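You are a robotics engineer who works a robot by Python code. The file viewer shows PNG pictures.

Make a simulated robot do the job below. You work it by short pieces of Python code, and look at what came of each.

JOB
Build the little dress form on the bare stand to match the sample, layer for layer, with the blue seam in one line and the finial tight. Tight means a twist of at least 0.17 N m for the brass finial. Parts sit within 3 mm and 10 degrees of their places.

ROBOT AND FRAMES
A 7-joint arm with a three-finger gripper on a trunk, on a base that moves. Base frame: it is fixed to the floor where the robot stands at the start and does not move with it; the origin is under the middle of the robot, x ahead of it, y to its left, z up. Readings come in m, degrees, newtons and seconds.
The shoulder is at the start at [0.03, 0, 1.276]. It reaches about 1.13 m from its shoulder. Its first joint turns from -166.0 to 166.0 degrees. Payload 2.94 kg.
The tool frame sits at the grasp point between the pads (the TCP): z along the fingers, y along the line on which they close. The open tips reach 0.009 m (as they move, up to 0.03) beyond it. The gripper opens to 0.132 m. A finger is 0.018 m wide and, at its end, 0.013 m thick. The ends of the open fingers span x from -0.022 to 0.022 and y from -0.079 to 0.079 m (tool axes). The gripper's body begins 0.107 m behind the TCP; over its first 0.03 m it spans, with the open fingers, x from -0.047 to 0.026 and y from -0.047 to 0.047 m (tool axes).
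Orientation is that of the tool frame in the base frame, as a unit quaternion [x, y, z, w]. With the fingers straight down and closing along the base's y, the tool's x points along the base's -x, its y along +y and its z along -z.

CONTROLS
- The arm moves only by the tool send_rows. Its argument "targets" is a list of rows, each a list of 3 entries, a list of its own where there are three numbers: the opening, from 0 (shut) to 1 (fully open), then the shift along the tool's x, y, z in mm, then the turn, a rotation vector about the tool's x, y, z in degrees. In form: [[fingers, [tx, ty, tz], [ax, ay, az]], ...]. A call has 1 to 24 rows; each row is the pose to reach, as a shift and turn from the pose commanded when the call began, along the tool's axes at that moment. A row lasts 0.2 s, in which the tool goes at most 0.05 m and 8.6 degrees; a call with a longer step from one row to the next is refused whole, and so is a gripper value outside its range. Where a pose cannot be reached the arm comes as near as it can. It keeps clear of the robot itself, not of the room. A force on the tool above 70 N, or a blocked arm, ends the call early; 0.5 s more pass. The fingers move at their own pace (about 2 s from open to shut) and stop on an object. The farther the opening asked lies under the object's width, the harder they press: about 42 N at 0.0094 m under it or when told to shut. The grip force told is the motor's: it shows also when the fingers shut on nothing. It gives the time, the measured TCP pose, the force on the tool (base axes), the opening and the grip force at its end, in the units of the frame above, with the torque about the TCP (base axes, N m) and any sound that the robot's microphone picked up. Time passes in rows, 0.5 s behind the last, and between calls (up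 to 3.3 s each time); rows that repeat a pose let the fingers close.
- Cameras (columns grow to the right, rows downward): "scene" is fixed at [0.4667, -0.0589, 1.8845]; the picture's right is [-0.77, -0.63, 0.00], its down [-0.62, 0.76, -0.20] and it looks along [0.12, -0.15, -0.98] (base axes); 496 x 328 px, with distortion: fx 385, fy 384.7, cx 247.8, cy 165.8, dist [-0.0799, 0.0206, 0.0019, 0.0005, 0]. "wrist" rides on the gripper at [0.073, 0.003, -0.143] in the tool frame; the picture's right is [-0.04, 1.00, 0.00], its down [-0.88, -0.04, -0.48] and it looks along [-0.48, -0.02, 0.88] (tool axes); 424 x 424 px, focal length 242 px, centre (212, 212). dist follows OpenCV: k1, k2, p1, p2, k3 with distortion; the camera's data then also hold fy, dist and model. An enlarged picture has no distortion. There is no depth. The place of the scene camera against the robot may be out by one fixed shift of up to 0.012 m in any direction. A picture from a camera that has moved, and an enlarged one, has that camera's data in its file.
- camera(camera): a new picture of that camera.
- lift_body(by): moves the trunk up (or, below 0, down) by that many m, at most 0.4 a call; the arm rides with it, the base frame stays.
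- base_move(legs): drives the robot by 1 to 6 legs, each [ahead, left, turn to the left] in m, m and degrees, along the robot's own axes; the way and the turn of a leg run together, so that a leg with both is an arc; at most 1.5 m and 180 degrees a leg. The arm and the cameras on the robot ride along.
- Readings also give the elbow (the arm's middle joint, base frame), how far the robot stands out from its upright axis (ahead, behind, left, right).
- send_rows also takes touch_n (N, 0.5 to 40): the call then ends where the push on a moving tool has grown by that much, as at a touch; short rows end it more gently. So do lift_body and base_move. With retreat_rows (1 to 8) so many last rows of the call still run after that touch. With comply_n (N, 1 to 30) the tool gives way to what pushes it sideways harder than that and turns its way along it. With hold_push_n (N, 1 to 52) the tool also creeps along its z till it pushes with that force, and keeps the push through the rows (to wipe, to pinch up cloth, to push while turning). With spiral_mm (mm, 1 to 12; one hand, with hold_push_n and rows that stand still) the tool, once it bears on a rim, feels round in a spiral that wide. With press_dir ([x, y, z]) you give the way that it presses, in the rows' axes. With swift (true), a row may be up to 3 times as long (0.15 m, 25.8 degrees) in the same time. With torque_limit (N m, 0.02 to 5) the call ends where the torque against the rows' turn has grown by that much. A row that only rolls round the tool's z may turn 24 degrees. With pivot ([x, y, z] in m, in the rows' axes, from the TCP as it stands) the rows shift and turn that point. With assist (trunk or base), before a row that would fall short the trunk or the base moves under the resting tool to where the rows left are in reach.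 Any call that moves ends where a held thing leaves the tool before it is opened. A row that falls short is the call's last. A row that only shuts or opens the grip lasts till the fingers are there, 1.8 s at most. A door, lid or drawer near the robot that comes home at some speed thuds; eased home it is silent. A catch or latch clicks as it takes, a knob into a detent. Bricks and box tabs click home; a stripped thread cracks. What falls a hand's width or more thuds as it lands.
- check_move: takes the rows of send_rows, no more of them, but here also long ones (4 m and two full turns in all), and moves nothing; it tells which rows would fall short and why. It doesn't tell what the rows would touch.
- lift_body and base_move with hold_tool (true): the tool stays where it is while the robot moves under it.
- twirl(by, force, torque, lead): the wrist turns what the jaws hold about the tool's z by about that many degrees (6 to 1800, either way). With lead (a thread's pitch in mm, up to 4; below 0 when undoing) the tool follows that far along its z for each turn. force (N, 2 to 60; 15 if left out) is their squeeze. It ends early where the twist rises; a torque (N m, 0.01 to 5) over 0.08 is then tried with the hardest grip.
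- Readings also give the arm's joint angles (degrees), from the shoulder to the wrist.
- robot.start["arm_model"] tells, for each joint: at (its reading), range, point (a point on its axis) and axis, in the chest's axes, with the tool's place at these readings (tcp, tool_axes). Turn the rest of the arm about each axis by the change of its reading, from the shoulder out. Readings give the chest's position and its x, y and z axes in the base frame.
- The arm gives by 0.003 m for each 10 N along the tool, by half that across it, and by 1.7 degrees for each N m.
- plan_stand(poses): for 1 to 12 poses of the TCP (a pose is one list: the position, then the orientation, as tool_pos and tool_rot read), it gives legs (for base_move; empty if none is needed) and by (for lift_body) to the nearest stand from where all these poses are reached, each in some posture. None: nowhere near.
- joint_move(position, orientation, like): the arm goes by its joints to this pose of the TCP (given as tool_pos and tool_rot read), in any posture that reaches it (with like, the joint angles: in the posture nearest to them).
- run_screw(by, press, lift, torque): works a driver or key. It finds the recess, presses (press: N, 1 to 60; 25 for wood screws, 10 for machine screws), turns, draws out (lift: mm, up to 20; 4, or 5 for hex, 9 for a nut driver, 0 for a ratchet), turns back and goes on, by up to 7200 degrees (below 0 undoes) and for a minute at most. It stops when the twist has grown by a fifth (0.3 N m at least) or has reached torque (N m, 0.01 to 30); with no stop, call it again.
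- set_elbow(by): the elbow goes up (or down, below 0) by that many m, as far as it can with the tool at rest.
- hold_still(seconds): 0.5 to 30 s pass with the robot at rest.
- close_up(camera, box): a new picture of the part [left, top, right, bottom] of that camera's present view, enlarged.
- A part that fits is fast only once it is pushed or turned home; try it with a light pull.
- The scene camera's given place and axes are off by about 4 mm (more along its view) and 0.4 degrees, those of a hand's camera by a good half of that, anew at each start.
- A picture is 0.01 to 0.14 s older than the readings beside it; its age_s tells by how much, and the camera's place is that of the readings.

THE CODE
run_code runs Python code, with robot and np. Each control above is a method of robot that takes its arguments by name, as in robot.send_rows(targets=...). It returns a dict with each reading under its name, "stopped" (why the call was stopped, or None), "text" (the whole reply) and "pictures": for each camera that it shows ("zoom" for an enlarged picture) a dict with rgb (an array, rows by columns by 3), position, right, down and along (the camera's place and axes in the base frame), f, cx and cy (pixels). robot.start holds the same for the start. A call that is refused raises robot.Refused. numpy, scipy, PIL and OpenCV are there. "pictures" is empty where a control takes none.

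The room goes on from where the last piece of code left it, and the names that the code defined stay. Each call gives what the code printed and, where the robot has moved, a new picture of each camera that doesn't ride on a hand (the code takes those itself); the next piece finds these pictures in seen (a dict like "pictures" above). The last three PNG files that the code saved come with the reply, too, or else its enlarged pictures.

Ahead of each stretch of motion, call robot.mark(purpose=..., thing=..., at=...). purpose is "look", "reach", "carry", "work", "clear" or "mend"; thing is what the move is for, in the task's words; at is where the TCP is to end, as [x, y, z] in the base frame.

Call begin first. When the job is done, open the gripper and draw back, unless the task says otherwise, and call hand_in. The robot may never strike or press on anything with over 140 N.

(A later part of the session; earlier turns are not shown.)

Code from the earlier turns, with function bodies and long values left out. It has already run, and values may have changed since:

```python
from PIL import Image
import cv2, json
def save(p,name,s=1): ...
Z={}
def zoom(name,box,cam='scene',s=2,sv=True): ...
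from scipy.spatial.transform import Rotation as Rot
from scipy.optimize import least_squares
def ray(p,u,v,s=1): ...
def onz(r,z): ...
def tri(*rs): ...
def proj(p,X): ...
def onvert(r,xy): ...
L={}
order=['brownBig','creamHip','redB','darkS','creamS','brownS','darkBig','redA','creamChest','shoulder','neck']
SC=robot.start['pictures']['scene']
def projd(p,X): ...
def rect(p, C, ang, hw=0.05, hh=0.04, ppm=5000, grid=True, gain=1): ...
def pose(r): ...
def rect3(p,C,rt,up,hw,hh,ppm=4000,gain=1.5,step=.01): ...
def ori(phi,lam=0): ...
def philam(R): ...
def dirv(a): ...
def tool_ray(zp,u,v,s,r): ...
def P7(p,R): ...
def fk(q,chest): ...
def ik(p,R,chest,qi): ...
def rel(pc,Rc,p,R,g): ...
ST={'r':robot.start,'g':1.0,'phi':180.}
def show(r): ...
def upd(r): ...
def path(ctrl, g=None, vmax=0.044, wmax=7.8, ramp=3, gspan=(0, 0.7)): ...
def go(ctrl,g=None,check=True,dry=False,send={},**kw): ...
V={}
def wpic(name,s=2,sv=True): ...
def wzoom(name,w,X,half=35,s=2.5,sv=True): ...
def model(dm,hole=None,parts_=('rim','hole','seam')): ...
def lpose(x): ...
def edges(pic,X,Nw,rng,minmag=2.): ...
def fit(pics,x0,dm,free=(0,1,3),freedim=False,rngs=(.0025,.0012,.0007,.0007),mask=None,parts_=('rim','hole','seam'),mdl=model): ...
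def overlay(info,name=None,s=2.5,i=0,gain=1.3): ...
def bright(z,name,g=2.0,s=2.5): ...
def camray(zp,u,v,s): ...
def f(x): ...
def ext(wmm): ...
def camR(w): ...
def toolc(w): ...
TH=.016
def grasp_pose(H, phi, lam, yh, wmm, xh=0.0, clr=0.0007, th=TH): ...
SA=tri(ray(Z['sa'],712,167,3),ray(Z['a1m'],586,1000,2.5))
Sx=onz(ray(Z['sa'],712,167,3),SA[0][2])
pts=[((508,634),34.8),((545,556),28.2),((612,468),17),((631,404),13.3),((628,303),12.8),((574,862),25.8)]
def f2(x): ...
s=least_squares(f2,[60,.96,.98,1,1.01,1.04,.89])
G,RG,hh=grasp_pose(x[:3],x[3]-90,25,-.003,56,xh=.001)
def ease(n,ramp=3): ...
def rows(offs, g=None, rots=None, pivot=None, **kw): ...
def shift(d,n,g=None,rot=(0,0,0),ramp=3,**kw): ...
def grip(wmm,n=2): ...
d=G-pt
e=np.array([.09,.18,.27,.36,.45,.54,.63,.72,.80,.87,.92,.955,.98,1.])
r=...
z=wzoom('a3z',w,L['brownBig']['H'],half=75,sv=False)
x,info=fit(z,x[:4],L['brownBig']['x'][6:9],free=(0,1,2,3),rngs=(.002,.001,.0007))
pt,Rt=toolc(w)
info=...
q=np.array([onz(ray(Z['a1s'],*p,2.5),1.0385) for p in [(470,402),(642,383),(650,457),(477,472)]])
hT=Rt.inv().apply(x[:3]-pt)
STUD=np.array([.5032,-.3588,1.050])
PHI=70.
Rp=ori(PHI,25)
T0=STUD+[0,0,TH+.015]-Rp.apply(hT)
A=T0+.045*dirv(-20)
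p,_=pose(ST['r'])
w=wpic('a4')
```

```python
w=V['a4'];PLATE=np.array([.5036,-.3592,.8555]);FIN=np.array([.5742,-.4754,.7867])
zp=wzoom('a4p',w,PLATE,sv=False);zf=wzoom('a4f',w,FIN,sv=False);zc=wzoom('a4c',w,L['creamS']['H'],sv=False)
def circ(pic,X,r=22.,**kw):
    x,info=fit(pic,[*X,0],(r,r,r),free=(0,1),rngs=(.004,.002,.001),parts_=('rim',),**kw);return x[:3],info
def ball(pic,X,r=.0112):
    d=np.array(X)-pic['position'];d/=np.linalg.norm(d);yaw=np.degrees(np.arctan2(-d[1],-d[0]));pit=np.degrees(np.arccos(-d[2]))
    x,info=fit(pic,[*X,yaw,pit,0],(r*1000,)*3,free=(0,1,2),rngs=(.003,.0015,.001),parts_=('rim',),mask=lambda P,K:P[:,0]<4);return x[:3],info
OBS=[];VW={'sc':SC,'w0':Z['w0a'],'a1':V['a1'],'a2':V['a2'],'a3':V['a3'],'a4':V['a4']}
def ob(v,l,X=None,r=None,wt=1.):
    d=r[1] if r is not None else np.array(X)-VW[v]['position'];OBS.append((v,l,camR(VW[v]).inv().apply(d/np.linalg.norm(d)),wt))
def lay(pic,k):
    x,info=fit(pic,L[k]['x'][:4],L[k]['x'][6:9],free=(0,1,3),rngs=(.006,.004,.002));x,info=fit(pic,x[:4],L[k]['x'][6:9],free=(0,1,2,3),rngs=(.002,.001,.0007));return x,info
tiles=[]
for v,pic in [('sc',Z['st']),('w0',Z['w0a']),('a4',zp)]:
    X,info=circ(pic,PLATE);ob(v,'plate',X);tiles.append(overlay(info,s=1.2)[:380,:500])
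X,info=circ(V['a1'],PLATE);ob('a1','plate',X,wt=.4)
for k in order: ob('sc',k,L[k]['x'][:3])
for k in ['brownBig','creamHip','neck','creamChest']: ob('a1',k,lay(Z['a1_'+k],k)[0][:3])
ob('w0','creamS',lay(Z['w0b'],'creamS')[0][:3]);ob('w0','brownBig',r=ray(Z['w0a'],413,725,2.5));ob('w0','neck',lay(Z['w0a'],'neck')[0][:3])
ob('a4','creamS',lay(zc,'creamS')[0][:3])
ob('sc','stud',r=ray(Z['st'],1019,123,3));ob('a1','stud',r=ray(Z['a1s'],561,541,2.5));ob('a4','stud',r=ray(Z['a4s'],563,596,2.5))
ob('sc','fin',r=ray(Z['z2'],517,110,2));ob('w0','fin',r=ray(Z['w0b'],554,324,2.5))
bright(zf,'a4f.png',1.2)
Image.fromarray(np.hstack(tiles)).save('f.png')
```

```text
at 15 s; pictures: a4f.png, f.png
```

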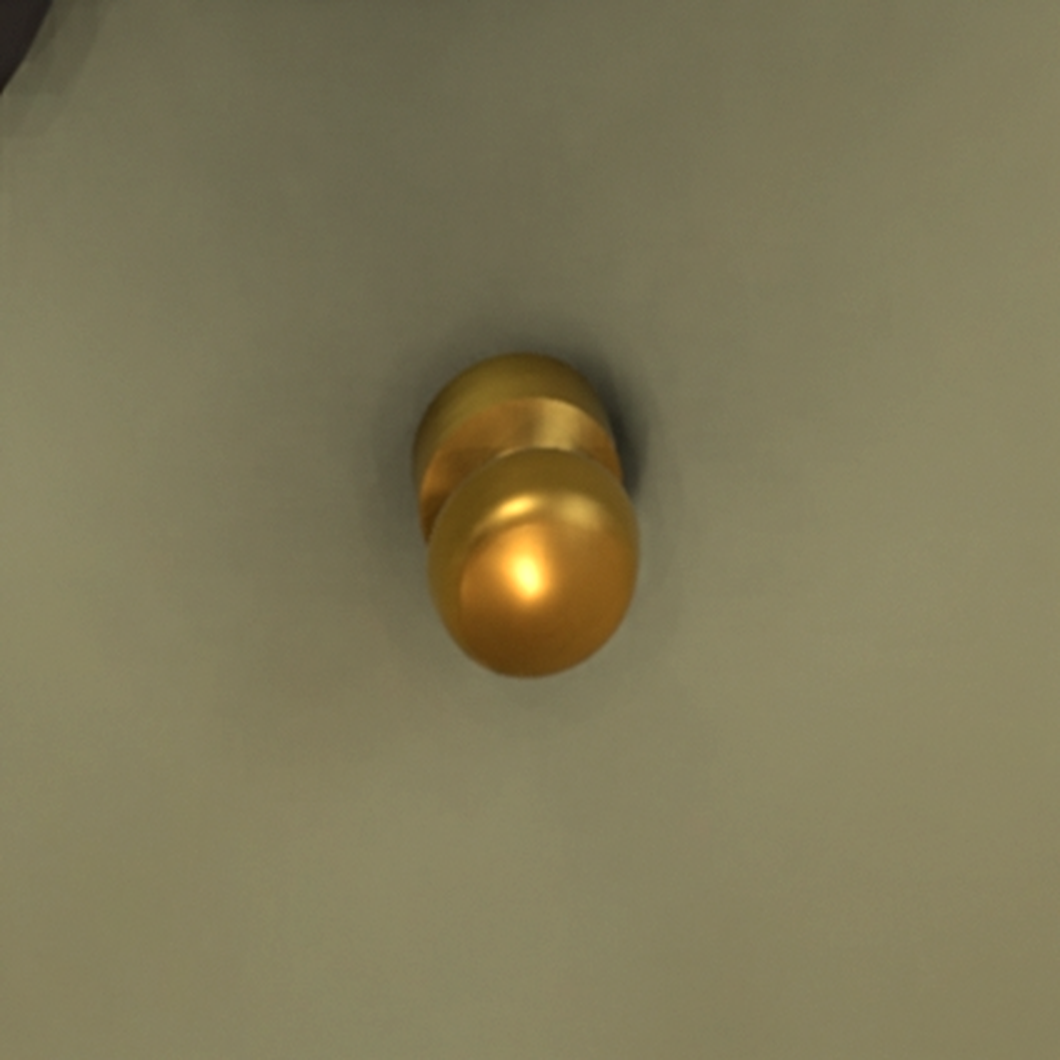

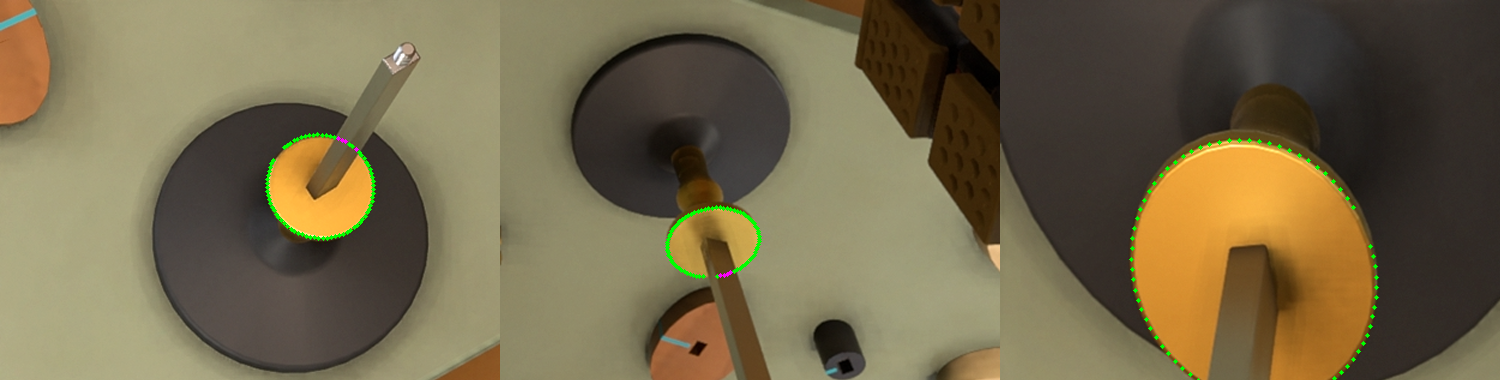

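```python
ob('a4','fin',r=ray(zf,533,562,2.5),wt=.5)
ob('a2','brownBig',lay(Z['a2z'],'brownBig')[0][:3]);ob('a2','neck',lay(V['a2'],'neck')[0][:3],wt=.5);ob('a2','creamS',lay(V['a2'],'creamS')[0][:3],wt=.5)
ob('a3','brownBig',lay(Z['a3z'],'brownBig')[0][:3],wt=.5);ob('a3','neck',lay(V['a3'],'neck')[0][:3],wt=.5);ob('a3','creamS',lay(V['a3'],'creamS')[0][:3],wt=.5)
LM0={k:L[k]['x'][:3].copy() for k in order};LM0.update(plate=PLATE,stud=STUD,fin=FIN)
def bundle():
    vs=list(VW);ls=list(LM0)
    def un(x):
        dv=x[:6*len(vs)].reshape(-1,6);dl=x[6*len(vs):-7].reshape(-1,3);he=x[-7:-1];C={}
        for v,d in zip(vs,dv):
            R=camR(VW[v]);p=np.array(VW[v]['position'])
            if v!='sc': p=p+R.apply(he[:3])/1000;R=R*Rot.from_rotvec(np.radians(he[3:]))
            C[v]=(p+d[:3]/1000,Rot.from_rotvec(np.radians(d[3:]))*R)
        return C,{l:LM0[l]+d/1000 for l,d in zip(ls,dl)},dv,he
    def f(x):
        C,X,dv,he=un(x);o=[]
        for v,l,d,wt in OBS:
            p,R=C[v];o+=list(np.cross(R.inv().apply(X[l]-p),d)*1000/.15*wt)
        for v,d in zip(vs,dv): o+=list(d/([5,5,7,.4,.4,.4] if v=='sc' else [1,1,1,.15,.15,.15]))
        o+=list(he/[2.3,2.3,2.3,.25,.25,.25]);o+=[(X[k][2]-.777-x[-1]/1000)*1e4 for k in order[:-1]];o+=list((X['stud']-X['plate'])[:2]*1e4)
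        return np.array(o)
    s=least_squares(f,np.zeros(6*len(vs)+3*len(ls)+7),loss='soft_l1',f_scale=2.);C,X,dv,he=un(s.x)
    print('rms mm',np.sqrt((s.fun[:3*len(OBS)]**2).mean())*.15,'hand-eye',he);print(dict(zip(vs,dv.round(2).tolist())))
    return C,X,he
BC,BX,HE=bundle()
for l in BX: print(l,BX[l])
def withpose(pic,pR):
    q=dict(pic);M=pR[1].as_matrix();q.update(position=pR[0],right=M[:,0],down=M[:,1],along=M[:,2]);return q
for k in order:
    x,info=fit(withpose(Z['L_'+k],BC['sc']),[*BX[k],L[k]['x'][3]],L[k]['x'][6:9],freedim=True,rngs=(.001,.0008));L[k]['b']=x
print(L['brownBig']['b'])
for v in ['a2','a3']:
    x,info=fit(withpose(Z[v+'z'],BC[v]),L['brownBig']['b'][:4],L['brownBig']['b'][6:9],free=(0,1,2,3,4,5),rngs=(.002,.001,.0007));print(v,x[:6],info['med'])
pt,Rt=toolc(w);z=wzoom('a4z',w,pt+Rt.apply(hT),half=62,sv=False);zz=withpose(z,BC['a4'])
x,info=fit(zz,[*(pt+Rt.apply(hT)),160],L['brownBig']['b'][6:9],free=(0,1,2,3,4,5),rngs=(.004,.002,.001,.0007));print(x[:6],info['med']);overlay(info,'f.png',gain=1.6)
print('hole - stud',x[:3]-BX['stud'])
for nm,v,pp in [('a1s','a1',[(470,402),(642,383),(650,457),(477,472)]),('a4s','a4',[(506,381),(616,373),(662,527)])]:
    q=np.array([onz(ray(withpose(Z[nm],BC[v]),*p,2.5),BX['stud'][2]-.0115) for p in pp])
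    print(np.linalg.norm(np.diff(q,axis=0),axis=1),np.degrees(np.arctan2(*np.diff(q,axis=0)[:,1::-1].T)))
```

```text
rms mm 0.03847740603491088 hand-eye [-2.2724 -0.8091 -0.9392  0.0001  0.0186  0.1411]
{'sc': [-1.4, 2.63, 6.89, -0.05, 0.13, 0.18], 'w0': [0.13, 0.15, 0.07, 0.07, -0.04, -0.02], 'a1': [0.52, -0.47, 0.4, -0.02, -0.05, 0.04], 'a2': [-0.61, -0.35, -0.42, 0.01, 0.06, -0.03], 'a3': [-0.15, 0.31, 0.32, 0.02, -0.02, -0.01], 'a4': [0.16, 0.25, -0.51, 0.05, 0.02, -0.04]}
brownBig [ 0.6655 -0.3423  0.7778]
creamHip [ 0.5857 -0.1416  0.7778]
redB [0.8225 0.0958 0.7778]
darkS [0.6689 0.105  0.7778]
creamS [ 0.7043 -0.5792  0.7778]
brownS [0.9348 0.008  0.7778]
darkBig [0.7394 0.2097 0.7778]
redA [0.9721 0.1075 0.7778]
creamChest [ 0.7201 -0.1334  0.7778]
shoulder [ 0.8089 -0.0376  0.7778]
neck [ 0.6772 -0.2493  0.7857]
plate [ 0.5017 -0.3601  0.8573]
stud [ 0.5017 -0.3601  1.051 ]
fin [ 0.5725 -0.4766  0.7876]
[   0.6655   -0.3424    0.7778 -115.5099    0.        0.       43.7297   25.7793   31.6857   12.6778    7.8793]
a2 [   0.6653   -0.3421    0.7782 -115.2606   -0.2506   -0.4401] 0.08947182511354271
a3 [   0.6654   -0.3421    0.7783 -115.3964   -0.1045   -0.415 ] 0.13029589687740825
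[  0.5412  -0.3744   1.0814 159.6554   0.9132  -0.1418] 0.08587635045542848
hole - stud [ 0.0395 -0.0142  0.0303]
[0.0113 0.0062 0.0116] [  72.8013  -18.0449 -108.811 ]
[0.0062 0.0114] [ -18.6427 -108.3697]
at 15 s; pictures: f.png
```

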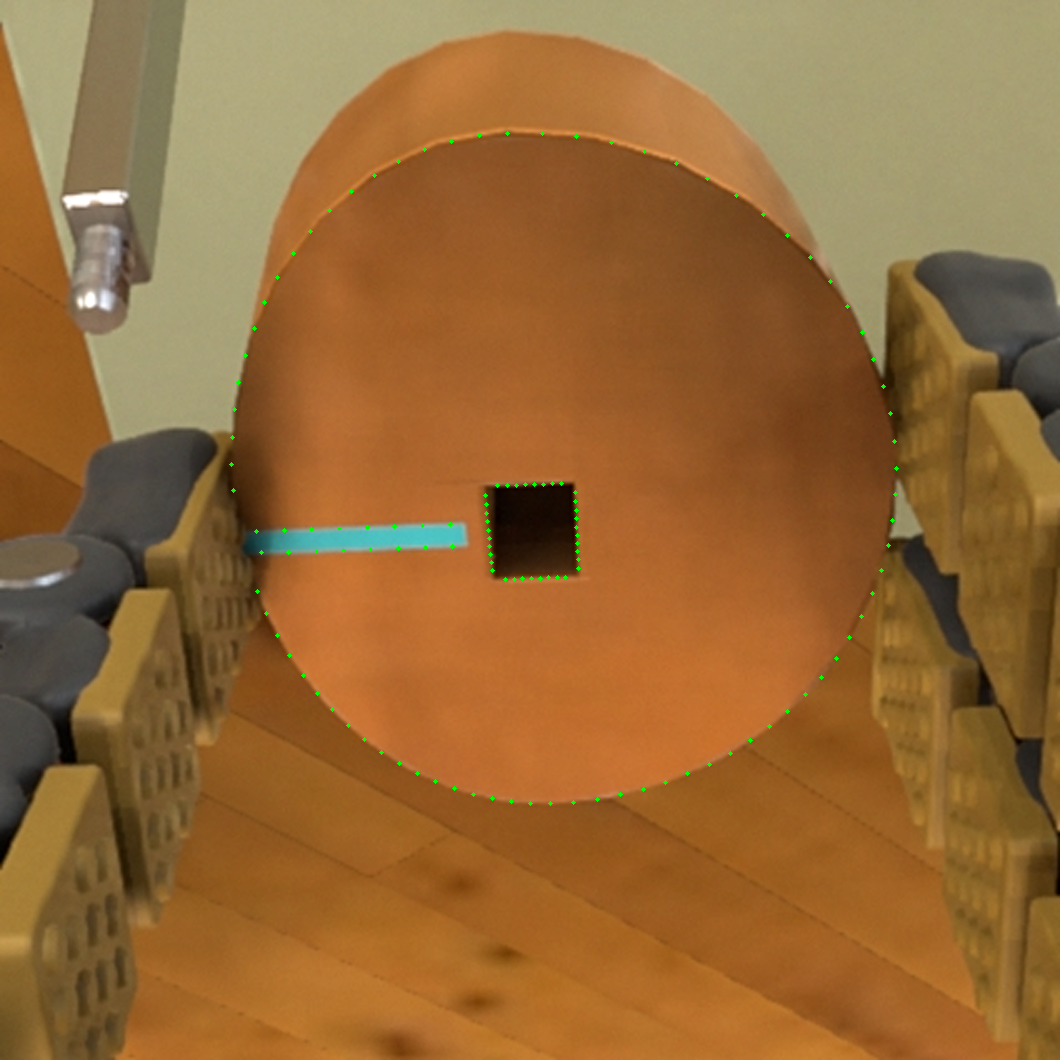

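```python
STUD=BX['stud'].copy();PLATE=BX['plate'].copy();FIN=BX['fin'].copy();SIG=161.6
def corr(pic):
    R=camR(pic);return (np.array(pic['position'])+R.apply(HE[:3])/1000,R*Rot.from_rotvec(np.radians(HE[3:])))
def level_rot(x,sig=None,bias=(-.2,-.4),gain=1.):
    Rl=Rot.from_euler('ZYX',[x[3],gain*(x[4]-bias[0]),gain*(x[5]-bias[1])],degrees=True)
    return np.degrees((Rot.from_euler('Z',SIG if sig is None else sig,degrees=True)*Rl.inv()).as_rotvec())
rot=level_rot(x,gain=.8);print(rot)
D=STUD+[0,0,TH+.003]-x[:3]
e=ease(7,2);ez=np.array([0,.03,.1,.25,.5,.8,1]);exy=np.array([.1,.32,.58,.8,.94,1,1])
offs=np.c_[exy[:,None]*D[:2],ez*D[2]]
r=rows(offs,rots=exy[:,None]*rot,pivot=hT)
w=wpic('a5',sv=False)
fb,_=ball(withpose(zf,BC['a4']),FIN);o,d=ray(withpose(zf,BC['a4']),533,562,2.5);db=fb-o;db/=np.linalg.norm(db);FINB=o+db*np.linalg.norm(FIN-o)
def locate(w,tag,lms=('plate','fin','creamS')):
    pR=corr(w);ww=withpose(w,pR);ob=[]
    for l in lms:
        X={'plate':PLATE,'fin':FINB}.get(l,BX.get(l));z=withpose(wzoom(tag+l,ww,X,sv=False),pR)
        if l=='plate': Y,info=circ(z,X)
        elif l=='fin': Y,info=ball(z,X)
        else:
            Y,info=fit(z,L[l]['b'][:4],L[l]['b'][6:9],rngs=(.004,.002,.001));Y=Y[:3]
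        d=pR[1].inv().apply(Y-pR[0]);ob.append((X,d/np.linalg.norm(d)))
    def f(x):
        p=pR[0]+x[:3]/1000;R=Rot.from_rotvec(np.radians(x[3:]))*pR[1]
        return np.r_[np.concatenate([np.cross(R.inv().apply(X-p),d)*1000/.15 for X,d in ob]),x[:3]/.6,x[3:]/.06]
    s=least_squares(f,np.zeros(6));print('locate',s.x.round(2),np.abs(s.fun[:-6]).max().round(2))
    return (pR[0]+s.x[:3]/1000,Rot.from_rotvec(np.radians(s.x[3:]))*pR[1])
def rodlines(im,pic,s,z0=.857):
    u=dirv(SIG);v=dirv(SIG+90)
    for a in(-1,1):
        for b in(-1,1):
            for q in proj(pic,[np.r_[(STUD+a*.0031*u+b*.0057*v)[:2],zz] for zz in np.linspace(z0,STUD[2]-.0115,40)]): cv2.circle(im,(int(q[0]*s),int(q[1]*s)),1,(255,0,0),-1)
    for q in proj(pic,[STUD+.002*dirv(a) for a in range(0,360,20)]): cv2.circle(im,(int(q[0]*s),int(q[1]*s)),1,(255,0,0),-1)
    return im
pR=locate(w,'a5');z=withpose(wzoom('a5z',w,STUD+[0,0,.019],half=62,sv=False),pR)
x,info=fit(z,[*(STUD+[0,0,.019]),SIG],L['brownBig']['b'][6:9],free=(0,1,2,3,4,5),rngs=(.004,.002,.001,.0007));print(x[:6],info['med'],'hole - stud',x[:3]-STUD)
z=withpose(wzoom('a5r',w,STUD-[0,0,.075],half=35,sv=False),pR)
Image.fromarray(rodlines(cv2.resize(z['rgb'].astype(np.uint8),None,fx=2,fy=2,interpolation=cv2.INTER_CUBIC),z,2)).save('f.png')
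```

```text
[0.4903 0.7717 1.9462]
t 16.6 p [ 0.5098 -0.3522  1.0887] phi/lam/roll [72.06 24.39 -0.62] F [0.2, 0.1, -0.7] T [0.01, 0.04, 0.01] open 0.0573 grip 20.5 q [25.8, 10.8, 42.0, 82.2, -33.9, 47.2, 106.0] stopped None
   ["joints allow a turn about the tool's z of: [70.0, -280.0]"]
a5 cam in tool [ 0.0714  0.0014 -0.1441] [-0.4752 -0.022   0.8796]
locate [ 0.88  1.43 -0.38  0.06 -0.07 -0.01] 1.24
[  0.5025  -0.36     1.0687 161.9488  -0.0949  -0.8849] 0.083874407860049 hole - stud [0.0009 0.0001 0.0176]
at 17 s; pictures: scene, f.png
```

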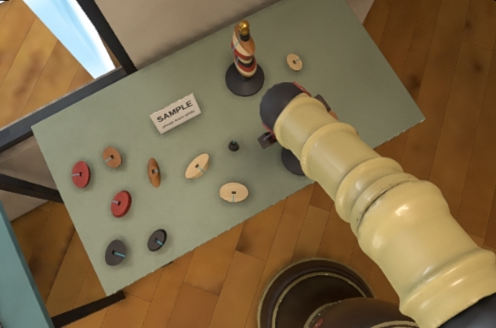

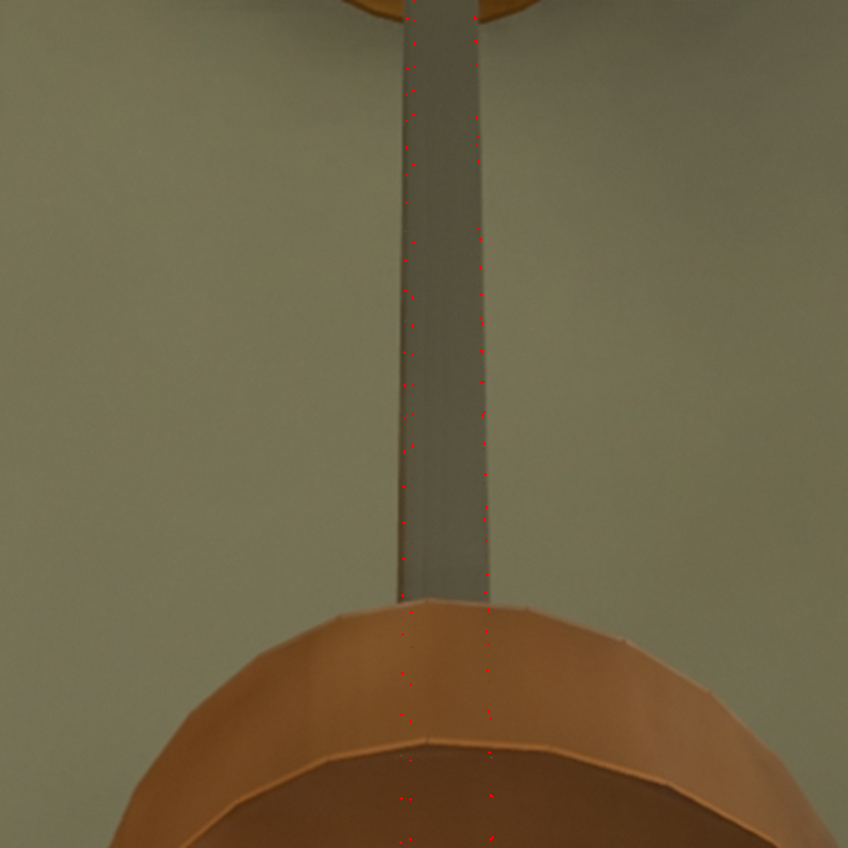

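```python
c=(STUD-x[:3])*[1,1,0]
offs=np.array([c*min(1,(i+1)/1)+[0,0,-zz/1000] for i,zz in enumerate([.5,2,4,6,8,10,11.5,13,14.5,16,18,21,24])])
r=rows(offs,touch_n=2.5)
w=wpic('a6',sv=False);pt,Rt=toolc(w);bright(wzoom('a6z',w,pt+Rt.apply(hT),sv=False),'a6z.png',1.6,2)
```

```text
t 19.5 p [ 0.5079 -0.3522  1.0663] phi/lam/roll [71.95 24.34 -0.69] F [-0.5, 0.7, -0.6] T [0.02, 0.06, -0.05] open 0.0573 grip 19.5 q [25.8, 12.4, 43.2, 81.6, -35.1, 45.5, 107.7] stopped None
   ["joints allow a turn about the tool's z of: [70.0, -280.0]"]
a6 cam in tool [ 0.0721  0.0024 -0.1439] [-0.4765 -0.0213  0.8789]
at 20 s; pictures: scene, a6z.png
```

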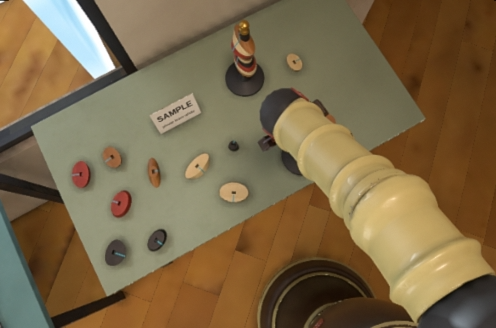

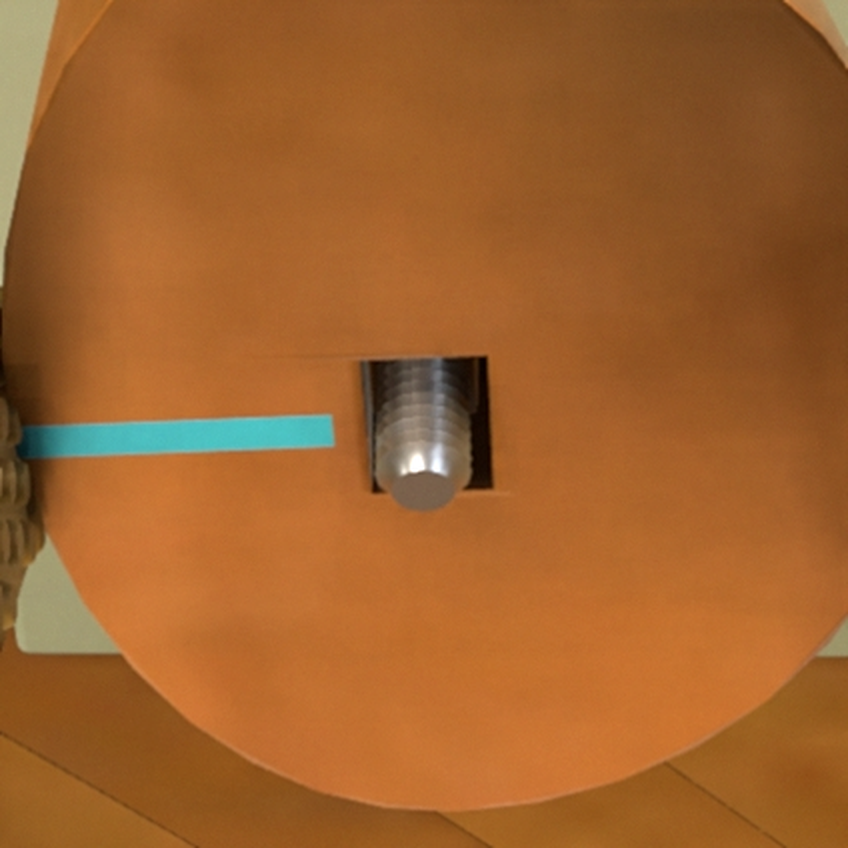

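```python
c=.0004*dirv(SIG)
zs=[4,20,40,60,80,100,120,140,156,163,166,168,169.5,171,172,173,174,175,176,177]
r=rows(np.array([c+[0,0,-zz/1000] for zz in zs]),touch_n=3.5)
w=wpic('a7')
pR=corr(w);pt,Rt=toolc(w);z=withpose(wzoom('a7z',w,pt+Rt.apply(hT),half=62,sv=False),pR)
x,info=fit(z,[*(pt+Rt.apply(hT)),SIG],L['brownBig']['b'][6:9],free=(0,1,2,3,4,5),rngs=(.004,.002,.001,.0007));print(x[:6],info['med'],'hole - plate',x[:3]-PLATE)
```

```text
t 21.8 p [ 0.5071 -0.3517  1.0331] phi/lam/roll [71.99 24.47 -0.51] F [0.7, -3.3, -0.6] T [-0.06, 0.04, -0.02] open 0.0573 grip 19.5 q [25.8, 14.3, 45.3, 80.8, -37.3, 42.7, 110.7] stopped stopped in row 4: the force on the tool changed by as much as was asked; the commanded pose now lies on the row's line, as far along as the tool got
   ["joints allow a turn about the tool's z of: [60.0, -290.0]", "stopped in row 4: the force on the tool changed by as much as was asked; the commanded pose now lies on the row's line, as far along as the tool got"]
a7 cam in tool [ 0.0727  0.0027 -0.1429] [-0.4754 -0.0201  0.8795]
[  0.5006  -0.3613   1.0117 162.1926  -0.0553  -0.5839] 0.071410738559396 hole - plate [-0.0011 -0.0012  0.1544]
at 22 s; pictures: scene, a7.png
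```

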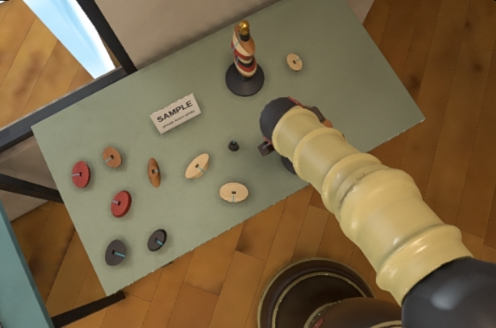

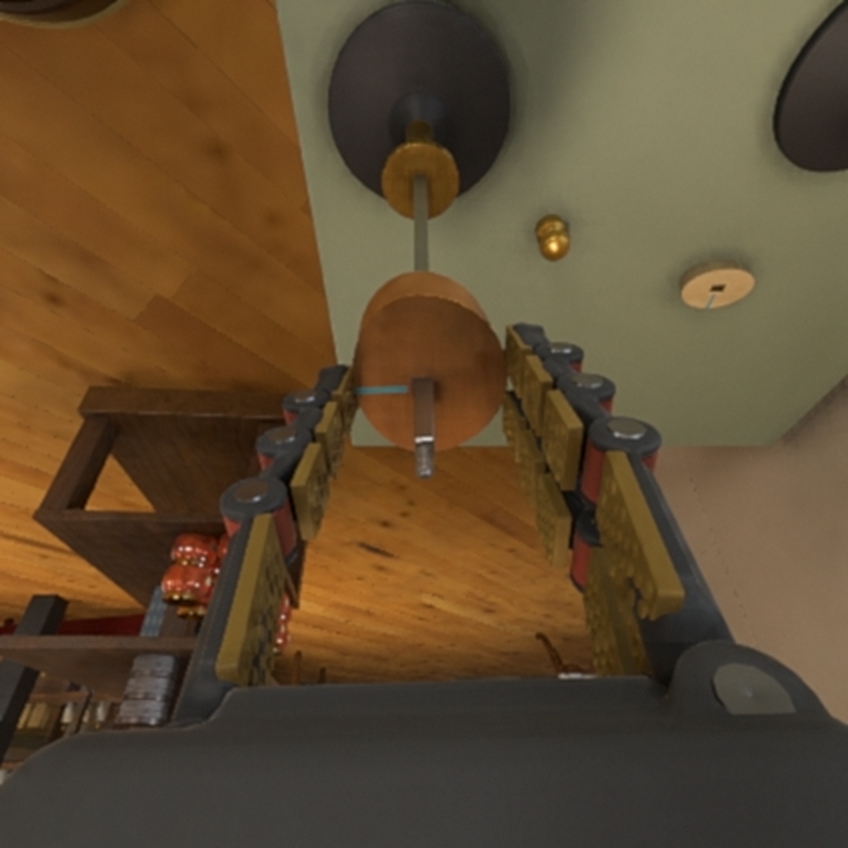

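```python
pR=locate(w,'a7');z=withpose(Z['a7z'],pR)
x,info=fit(z,x[:4],L['brownBig']['b'][6:9],free=(0,1,2,3,4,5),rngs=(.004,.002,.001,.0007),parts_=('rim','seam'));print(x[:6],info['med'],'hole - plate',x[:3]-PLATE)
z=withpose(wzoom('a7y',w,x[:3]+[0,0,.015],sv=False),pR)
Image.fromarray(rodlines(cv2.resize(np.clip(z['rgb']*1.8,0,255).astype(np.uint8),None,fx=2.5,fy=2.5,interpolation=cv2.INTER_CUBIC),z,2.5,z0=x[2])).save('f.png')
```

```text
locate [ 0.49  0.85 -0.06  0.01 -0.04  0.  ] 0.91
[  0.5012  -0.3606   1.0115 162.8584  -0.8794  -0.518 ] 0.07747664170123948 hole - plate [-0.0004 -0.0005  0.1542]
at 22 s; pictures: f.png
```

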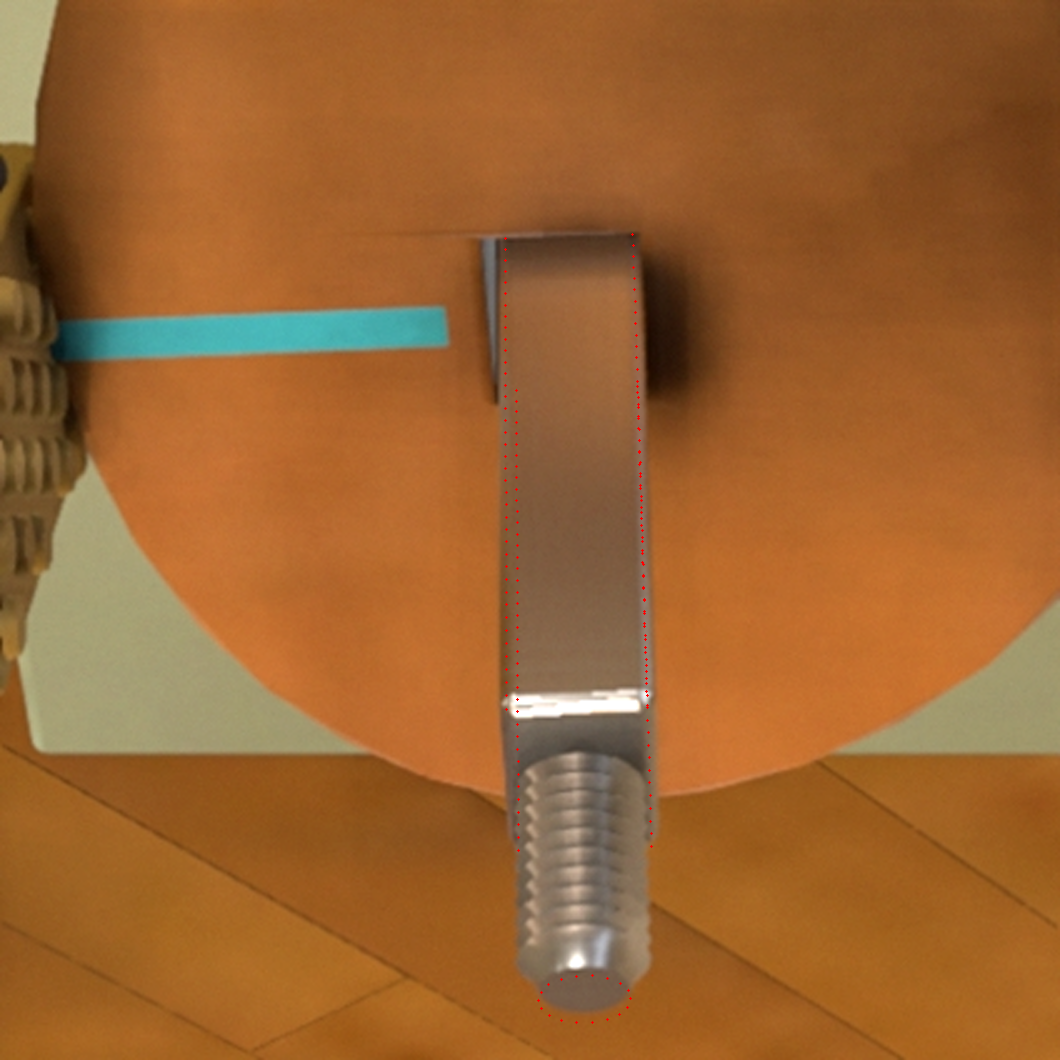

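```python
c=.0006*dirv(-18)+.0009*dirv(-108)
print(rows.__defaults__)
zs=[4,20,40,60,80,100,120,128,131,133,135,136.5,138,139,140,141,142,143]
r=rows(np.array([c+[0,0,-zz/1000] for zz in zs]),touch_n=7)
w=wpic('a8')
pR=locate(w,'a8',('fin','creamS'));pt,Rt=toolc(w);z=withpose(wzoom('a8z',w,pt+Rt.apply(hT),half=62,sv=False),pR)
x,info=fit(z,[*(pt+Rt.apply(hT)),SIG],L['brownBig']['b'][6:9],free=(0,1,2,3,4,5),rngs=(.004,.002,.001,.0007),parts_=('rim','seam'));print(x[:6],info['med'],'hole - plate',x[:3]-PLATE)
```

```text
(None, None, None)
t 29.5 p [ 0.5086 -0.3544  0.8941] phi/lam/roll [71.9  24.38 -0.59] F [-1.3, -0.1, 1.0] T [-0.05, 0.05, 0.0] open 0.0573 grip 18.8 q [25.9, 26.7, 52.0, 71.8, -45.5, 35.2, 121.1] stopped stopped in row 18: the force on the tool changed by as much as was asked; the commanded pose now lies on the row's line, as far along as the tool got
   ["joints allow a turn about the tool's z of: [60.0, -300.0]", "stopped in row 18: the force on the tool changed by as much as was asked; the commanded pose now lies on the row's line, as far along as the tool got"]
a8 cam in tool [ 0.0748  0.0019 -0.1447] [-0.4755 -0.0211  0.8795]
locate [ 0.54 -3.46  0.6   0.1   0.28  0.21] 6.97
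[  0.5024  -0.3644   0.8742 162.2823  -0.5708  -0.4105] 0.06232850747881665 hole - plate [ 0.0007 -0.0043  0.0169]
at 29 s; pictures: scene, a8.png
```

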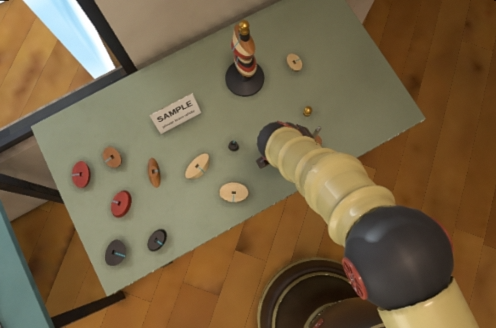

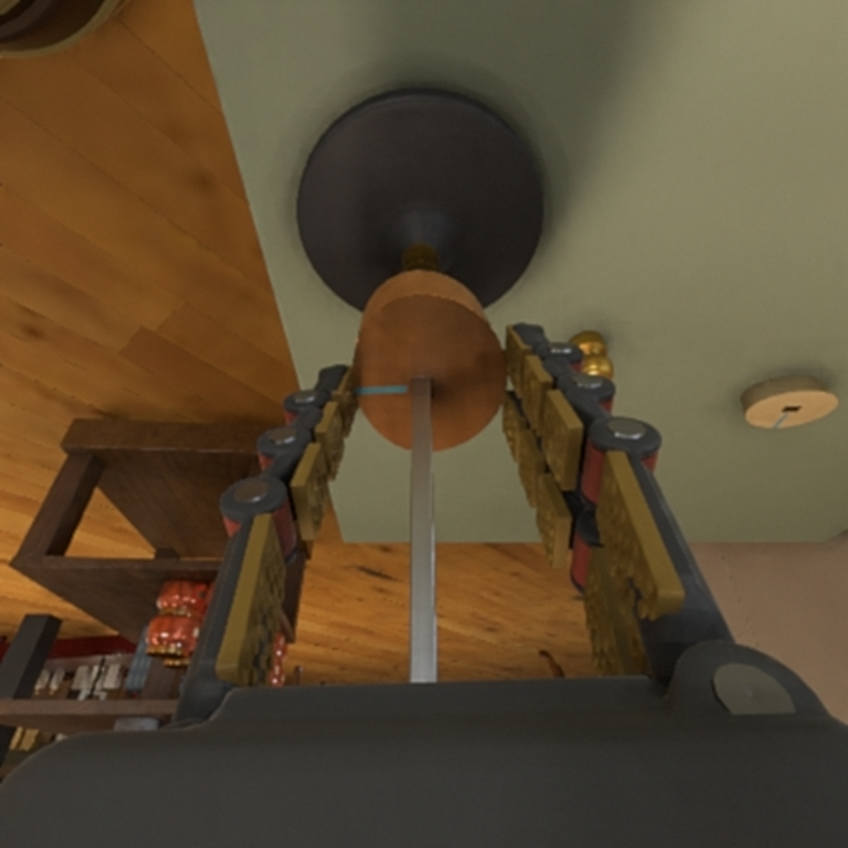

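```python
def go(ctrl,g=None,check=True,pre=0,send={},**kw):
    out,phi=path(ctrl,g,**kw);pc,Rc=pose(ST['r'])
    if pre: out=[(pc,Rc,out[0][2])]*pre+out
    nch=-(-len(out)//24);per=-(-len(out)//nch)
    if check:
        sub=out[::-nch][::-1]
        t=robot.check_move(targets=[rel(pc,Rc,*o) for o in sub])['text']
        if 'every row is in reach' not in t: print(t);raise Exception('reach')
    for i in range(0,len(out),per):
        chk=out[i:i+per]
        r=robot.send_rows(targets=[rel(pc,Rc,*o) for o in chk],**send);upd(r);ST['g']=chk[-1][2]
        if r['stopped']: break
        pc,Rc=chk[-1][:2]
    ST['phi']=phi
    return r
def see_layer(k,tag,X0=None,sig0=None,free=(0,1,2,3),pR=None,sv=True,rng0=.005,parts_=('rim','hole','seam'),gain=1.6):
    w=wpic(tag,sv=False);pR=pR or corr(w);ww=withpose(w,pR);b=L[k]['b'];X0=b[:3] if X0 is None else X0
    dist=(X0-pR[0])@ww['along'];half=int(np.clip(242*(b[6]/1000+.008)/dist,35,100))
    z=withpose(wzoom(tag+'z',ww,X0,half=half,sv=False),pR)
    x,info=fit(z,[*X0,b[3] if sig0 is None else sig0],b[6:9],free=(0,1,3),rngs=(rng0,rng0/2),parts_=parts_)
    x,info=fit(z,x[:4],b[6:9],free=free,rngs=(.002,.001,.0007),parts_=parts_)
    pt,Rt=toolc(ww);h=Rt.inv().apply(x[:3]-pt)
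    print(k,x[:6],'med %.2f n %d'%(info['med'],info['n']),'hole in tool',h*1000)
    if sv: overlay(info,tag+'f.png',s=2,gain=gain)
    return x,pt,Rt,h
k='creamHip';b=L[k]['b'];print(b)
G,RG,hh=grasp_pose(b[:3],b[3]-90,25,-(b[8]-b[7])/2000,55,xh=.001)
p,_=pose(ST['r'])
robot.mark(purpose='clear',thing='big brown layer',at=p.tolist())
grip(70,1)
robot.mark(purpose='reach',thing='wide cream layer',at=G.tolist())
go([[*(p+.03*dirv(71)+[0,0,.03]),72,24.5],[G[0]-.01,G[1]-.04,.92,45,25],[G[0],G[1],G[2]+.04,b[3]-90,25]])
x,pt,Rt,h=see_layer(k,'b1')
G,RG,hh=grasp_pose(x[:3],x[3]-90,25,-(b[8]-b[7])/2000,55,xh=.001);print(G-pt,np.degrees((RG*Rt.inv()).as_rotvec()))
```

```text
[  0.5857  -0.1416   0.7778 127.0818   0.       0.      41.7879  25.9057  29.7394  12.6782   7.7044]
t 30.2 p [ 0.5089 -0.3531  0.8949] phi/lam/roll [72.02 24.41 -0.78] F [0.3, 0.4, -0.1] T [-0.02, -0.03, 0.01] open 0.07 grip 0.0 q [25.9, 26.8, 51.9, 71.8, -45.3, 35.2, 121.0] stopped None
   ['mean force: [-0.5, 0.2, 0.57]', "joints allow a turn about the tool's z of: [60.0, -300.0]"]
t 33.1 p [ 0.595  -0.1393  0.8345] phi/lam/roll [36.73 24.94  0.37] F [-0.3, -0.6, 0.1] T [-0.02, -0.02, 0.04] open 0.07 grip 0.0 q [6.2, 44.7, 44.8, 55.4, -20.7, 55.2, 152.0] stopped None
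   ["joints allow a turn about the tool's z of: [20.0, -320.0]"]
b1 cam in tool [ 0.073   0.0023 -0.1456] [-0.4775 -0.0222  0.8784]
creamHip [  0.5853  -0.1419   0.7786 127.0174   0.       0.    ] med 0.10 n 133 hole in tool [17.0045 -2.9697 57.905 ]
[-0.0012  0.     -0.0399] [0.2952 0.2002 0.3381]
at 33 s; pictures: scene, b1f.png
```

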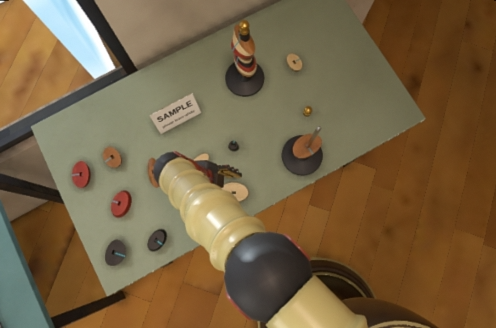

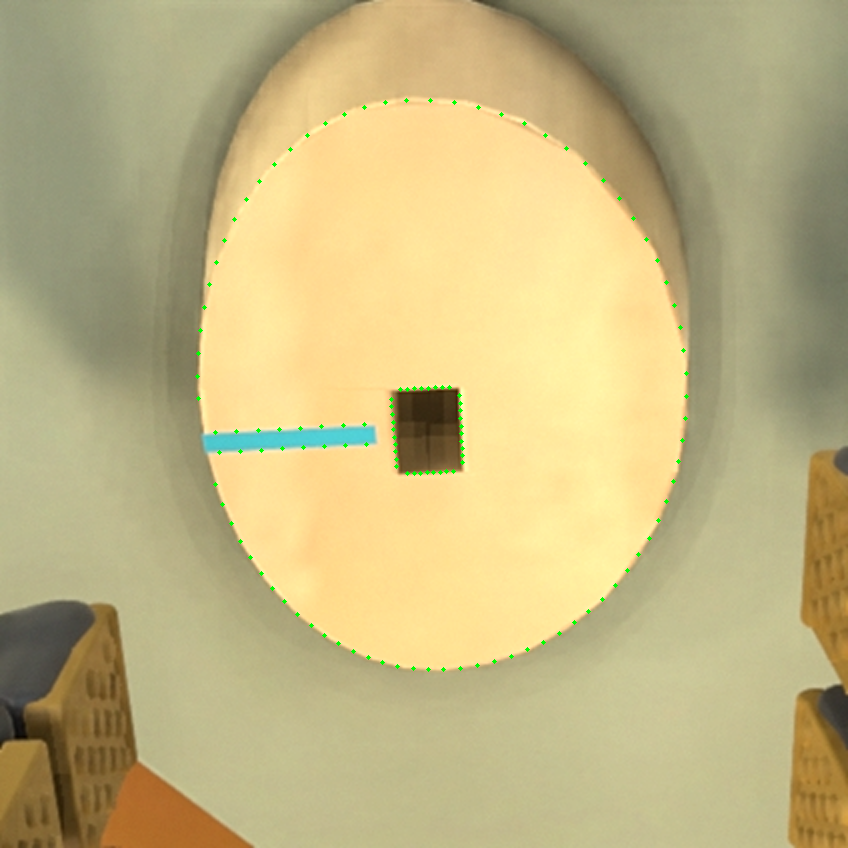

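```python
def stud_scene(tag,sv=True):
    z=zoom(tag,[262,120,344,178],s=2,sv=sv);a=cv2.cvtColor(Z['st']['rgb'].astype(np.uint8),cv2.COLOR_RGB2GRAY).astype(np.float32);b_=cv2.cvtColor(z['rgb'].astype(np.uint8),cv2.COLOR_RGB2GRAY).astype(np.float32)
    out=[]
    for (u0,v0,u1,v1) in [(316,32,354,64),(122,200,200,300)]:
        m=cv2.matchTemplate(b_[v0-12:v1+12,u0-12:u1+12],a[v0:v1,u0:u1],cv2.TM_CCOEFF_NORMED);j,i=np.unravel_index(m.argmax(),m.shape);j=np.clip(j,1,23);i=np.clip(i,1,23)
        du=i-12+.5*(m[j,i-1]-m[j,i+1])/(m[j,i-1]-2*m[j,i]+m[j,i+1]);dv=j-12+.5*(m[j-1,i]-m[j+1,i])/(m[j-1,i]-2*m[j,i]+m[j+1,i]);out.append((du,dv,m.max()))
    zz=withpose(z,BC['sc']);d=onz(ray(zz,1019/3+out[0][0],41+out[0][1]),STUD[2])-onz(ray(zz,1019/3,41),STUD[2]);print('stud moved mm',d*1000,np.round(out,2).tolist());return d
stud_scene('st1')
def descend(d,rot=(0,0,0),touch=4):
    n=np.linalg.norm(d);e=np.r_[np.linspace(0,1-.006/n,8)[1:],1-.003/n,1-.001/n,1]
    exy=np.minimum(1,e*2);return rows(np.c_[exy[:,None]*d[:2],e*d[2]],rots=exy[:,None]*np.array(rot,float),touch_n=touch)
r=descend(G-pt,[0,0,.3])
if not r['stopped']: r=grip(51.5,3)
x,pt,Rt,hT=see_layer(k,'b2',X0=x[:3],free=(0,1,2,3,4,5),gain=1.2)
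```

```text
stud moved mm [-0.0122  0.0091  0.    ] [[0.01, 0.03, 0.99], [0.01, 0.0, 0.99]]
t 35.6 p [ 0.5922 -0.14    0.7967] phi/lam/roll [37.32 25.06  0.2 ] F [0.4, -0.4, 0.2] T [-0.03, 0.04, -0.02] open 0.07 grip 0.0 q [6.1, 49.1, 44.8, 53.0, -21.5, 53.3, 152.6] stopped None
   ["joints allow a turn about the tool's z of: [20.0, -320.0]"]
t 37.0 p [ 0.5921 -0.14    0.7967] phi/lam/roll [37.32 25.06  0.2 ] F [0.3, -0.2, 0.7] T [-0.04, -0.03, -0.03] open 0.0562 grip 18.1 q [6.1, 49.2, 44.8, 53.0, -21.5, 53.4, 152.6] stopped None
   ['mean force: [0.09, 0.09, 0.2]', "joints allow a turn about the tool's z of: [20.0, -320.0]"]
b2 cam in tool [ 0.074   0.0003 -0.1441] [-0.4763 -0.0194  0.879 ]
creamHip [  0.5837  -0.1403   0.7776 126.9982  -0.1161  -0.0517] med 0.12 n 135 hole in tool [ 2.4497 -2.4475 21.8989]
at 37 s; pictures: scene, st1.png, b2f.png
```

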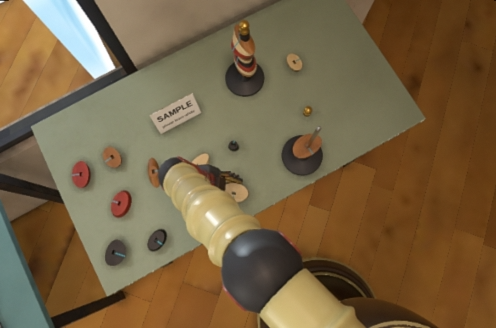

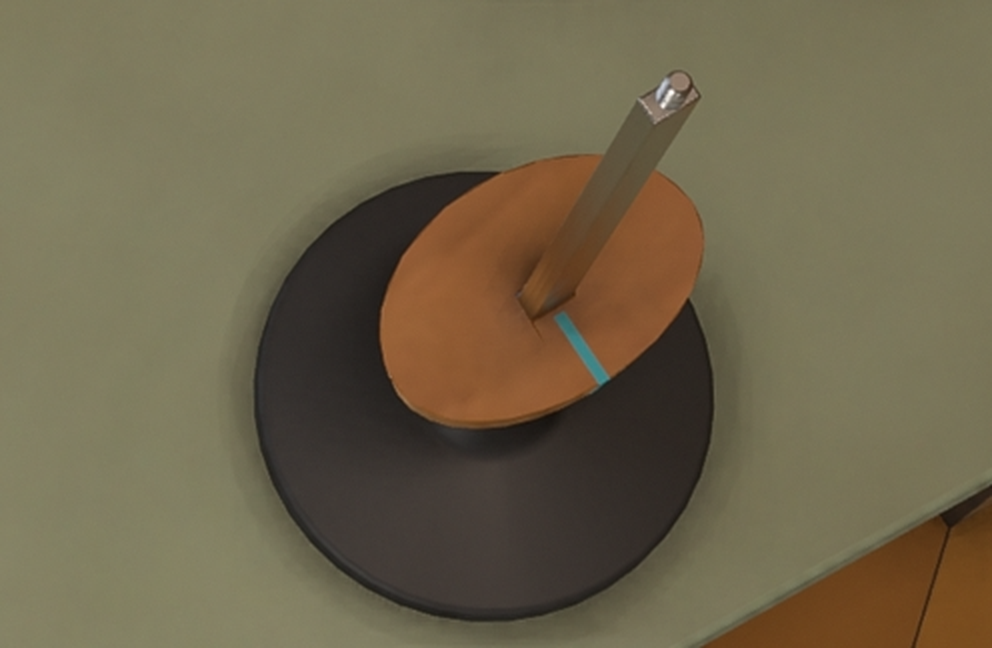

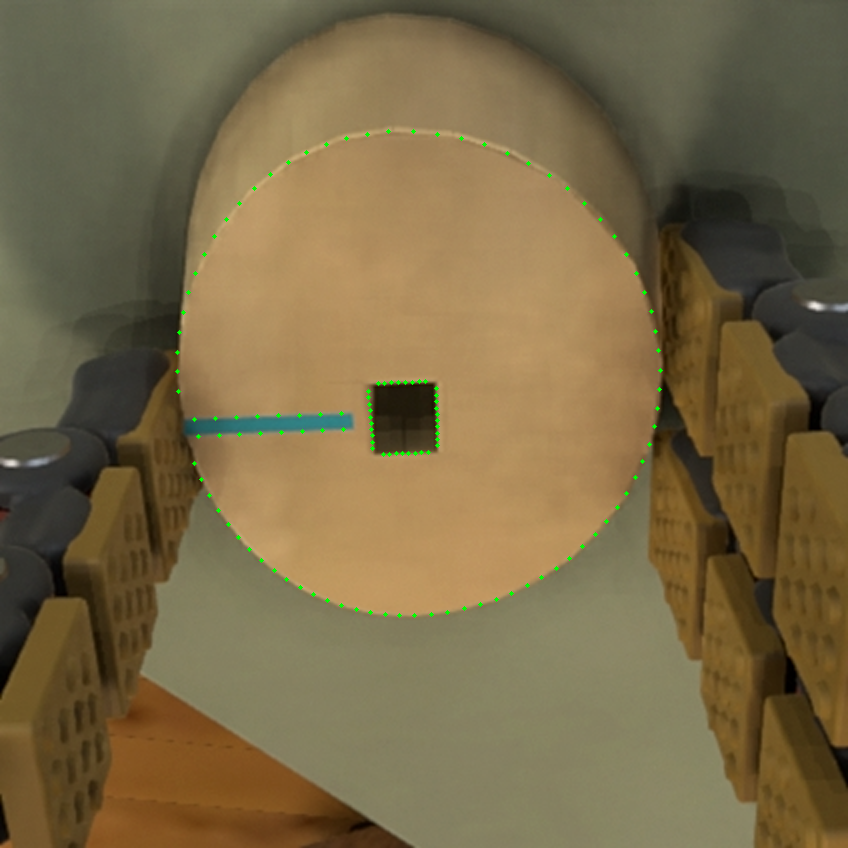

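```python
def reg_top(k,n,pic='st1'):
    b=L[k]['b'];x,info=fit(withpose(Z[pic],BC['sc']),[*(PLATE+[0,0,n*TH]),SIG],b[6:9],rngs=(.002,.001,.0007),parts_=('rim','seam'));print('on stand',k,x[:3]-PLATE,x[3],info['med']);return x
TOP=reg_top('brownBig',1)
def locate(w,tag,lms=('top','fin','creamS')):
    pR=corr(w);ww=withpose(w,pR);ob=[]
    for l in lms:
        X={'top':TOP[:3],'fin':FINB}.get(l,BX.get(l))
        half=int(np.clip(242*.05/((X-pR[0])@ww['along'])*1.15,35,90)) if l=='top' else 35
        z=withpose(wzoom(tag+l,ww,X,half=half,sv=False),pR)
        if l=='top': Y,info=fit(z,TOP[:4],TOP[6:9],rngs=(.004,.002,.001),parts_=('rim','seam'));Y=Y[:3]
        elif l=='fin': Y,info=ball(z,X)
        else:
            Y,info=fit(z,L[l]['b'][:4],L[l]['b'][6:9],rngs=(.004,.002,.001));Y=Y[:3]
        d=pR[1].inv().apply(Y-pR[0]);ob.append((X,d/np.linalg.norm(d)))
    def f(x):
        p=pR[0]+x[:3]/1000;R=Rot.from_rotvec(np.radians(x[3:]))*pR[1]
        return np.r_[np.concatenate([np.cross(R.inv().apply(X-p),d)*1000/.15 for X,d in ob]),x[:3]/.8,x[3:]/.06]
    s=least_squares(f,np.zeros(6));print('locate',s.x.round(2),np.abs(s.fun[:-6]).max().round(2))
    return (pR[0]+s.x[:3]/1000,Rot.from_rotvec(np.radians(s.x[3:]))*pR[1])
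def clearance(ctrl,hT,rad=.05,th=TH,**kw):
    out,_=path(ctrl,**kw);m=1
    for p,R,g in out:
        H=p+R.apply(hT)
        if np.linalg.norm((H-STUD)[:2])<rad+.02: m=min(m,H[2]-th-STUD[2])
    print('rows',len(out),'least height over the stud when near',round(m*1000,1));return m
def carry_ctrl(hT,lam,phi,gap=.007,th=TH,mid=None):
    p,R=pose(ST['r']);T=STUD+[0,0,th+gap]-ori(phi,lam).apply(hT);ph0=ST['phi'];la0=philam(R)[1]
    u=(p-T)*[1,1,0];dist=np.linalg.norm(u);u/=dist
    m=T+u*min(.16,dist*.7)+[0,0,.03] if mid is None else np.array(mid)
    return [[p[0],p[1],p[2]+.12,ph0,la0],[*m,phi+(ph0-phi)*.3,lam],[*(T+u*.02+[0,0,.018]),phi,lam],[*T,phi,lam]],T
ctrl,T=carry_ctrl(hT,25,SIG-90);assert clearance(ctrl,hT)>.005
robot.mark(purpose='carry',thing='wide cream layer',at=(T-[0,0,.185]).tolist())
go(ctrl)
def over(k,tag,lms=('top','fin','creamS'),th=TH,rodpic=True):
    w=wpic(tag,sv=False);pR=locate(w,tag,lms) if lms else corr(w);pt,Rt=toolc(withpose(w,pR))
    x,pt,Rt,h=see_layer(k,tag,X0=pt+Rt.apply(hT),sig0=SIG,free=(0,1,2,3,4,5),pR=pR,sv=False,rng0=.003)
    d=(x[:3]-STUD)*1000;print('hole-stud: along seam %.2f along length %.2f gap %.1f'%(d@dirv(SIG),d@dirv(SIG-90),d[2]-th*1000))
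    if rodpic:
        z=withpose(wzoom(tag+'r',withpose(w,pR),STUD-[0,0,.075],half=35,sv=False),pR)
        Image.fromarray(rodlines(cv2.resize(np.clip(z['rgb']*1.3,0,255).astype(np.uint8),None,fx=2,fy=2,interpolation=cv2.INTER_CUBIC),z,2)).save('f.png')
    return x,h,pR
x,hT,pR=over(k,'b3')
```

```text
on stand brownBig [ 0.     -0.0004  0.016 ] 161.44186093390104 0.09436460675401906
rows 13 least height over the stud when near 7.0
t 40.8 p [ 0.5025 -0.3516  1.0946] phi/lam/roll [71.45 24.72  0.15] F [-0.5, 0.1, -1.2] T [0.03, 0.02, 0.04] open 0.0562 grip 17.7 q [25.9, 8.0, 45.0, 81.6, -34.5, 47.2, 106.9] stopped None
   ["joints allow a turn about the tool's z of: [70.0, -280.0]"]
b3 cam in tool [ 0.0738  0.002  -0.1445] [-0.4765 -0.0182  0.879 ]
locate [ 0.13  0.1  -0.84 -0.02  0.01 -0.12] 0.92
b3 cam in tool [ 0.0738  0.002  -0.1445] [-0.4765 -0.0182  0.879 ]
creamHip [  0.4974  -0.357    1.0753 160.7559  -0.0561  -0.4979] med 0.09 n 135 hole in tool [ 2.3567 -2.3396 21.7853]
hole-stud: along seam 5.00 along length 1.65 gap 8.3
at 41 s; pictures: scene, f.png
```

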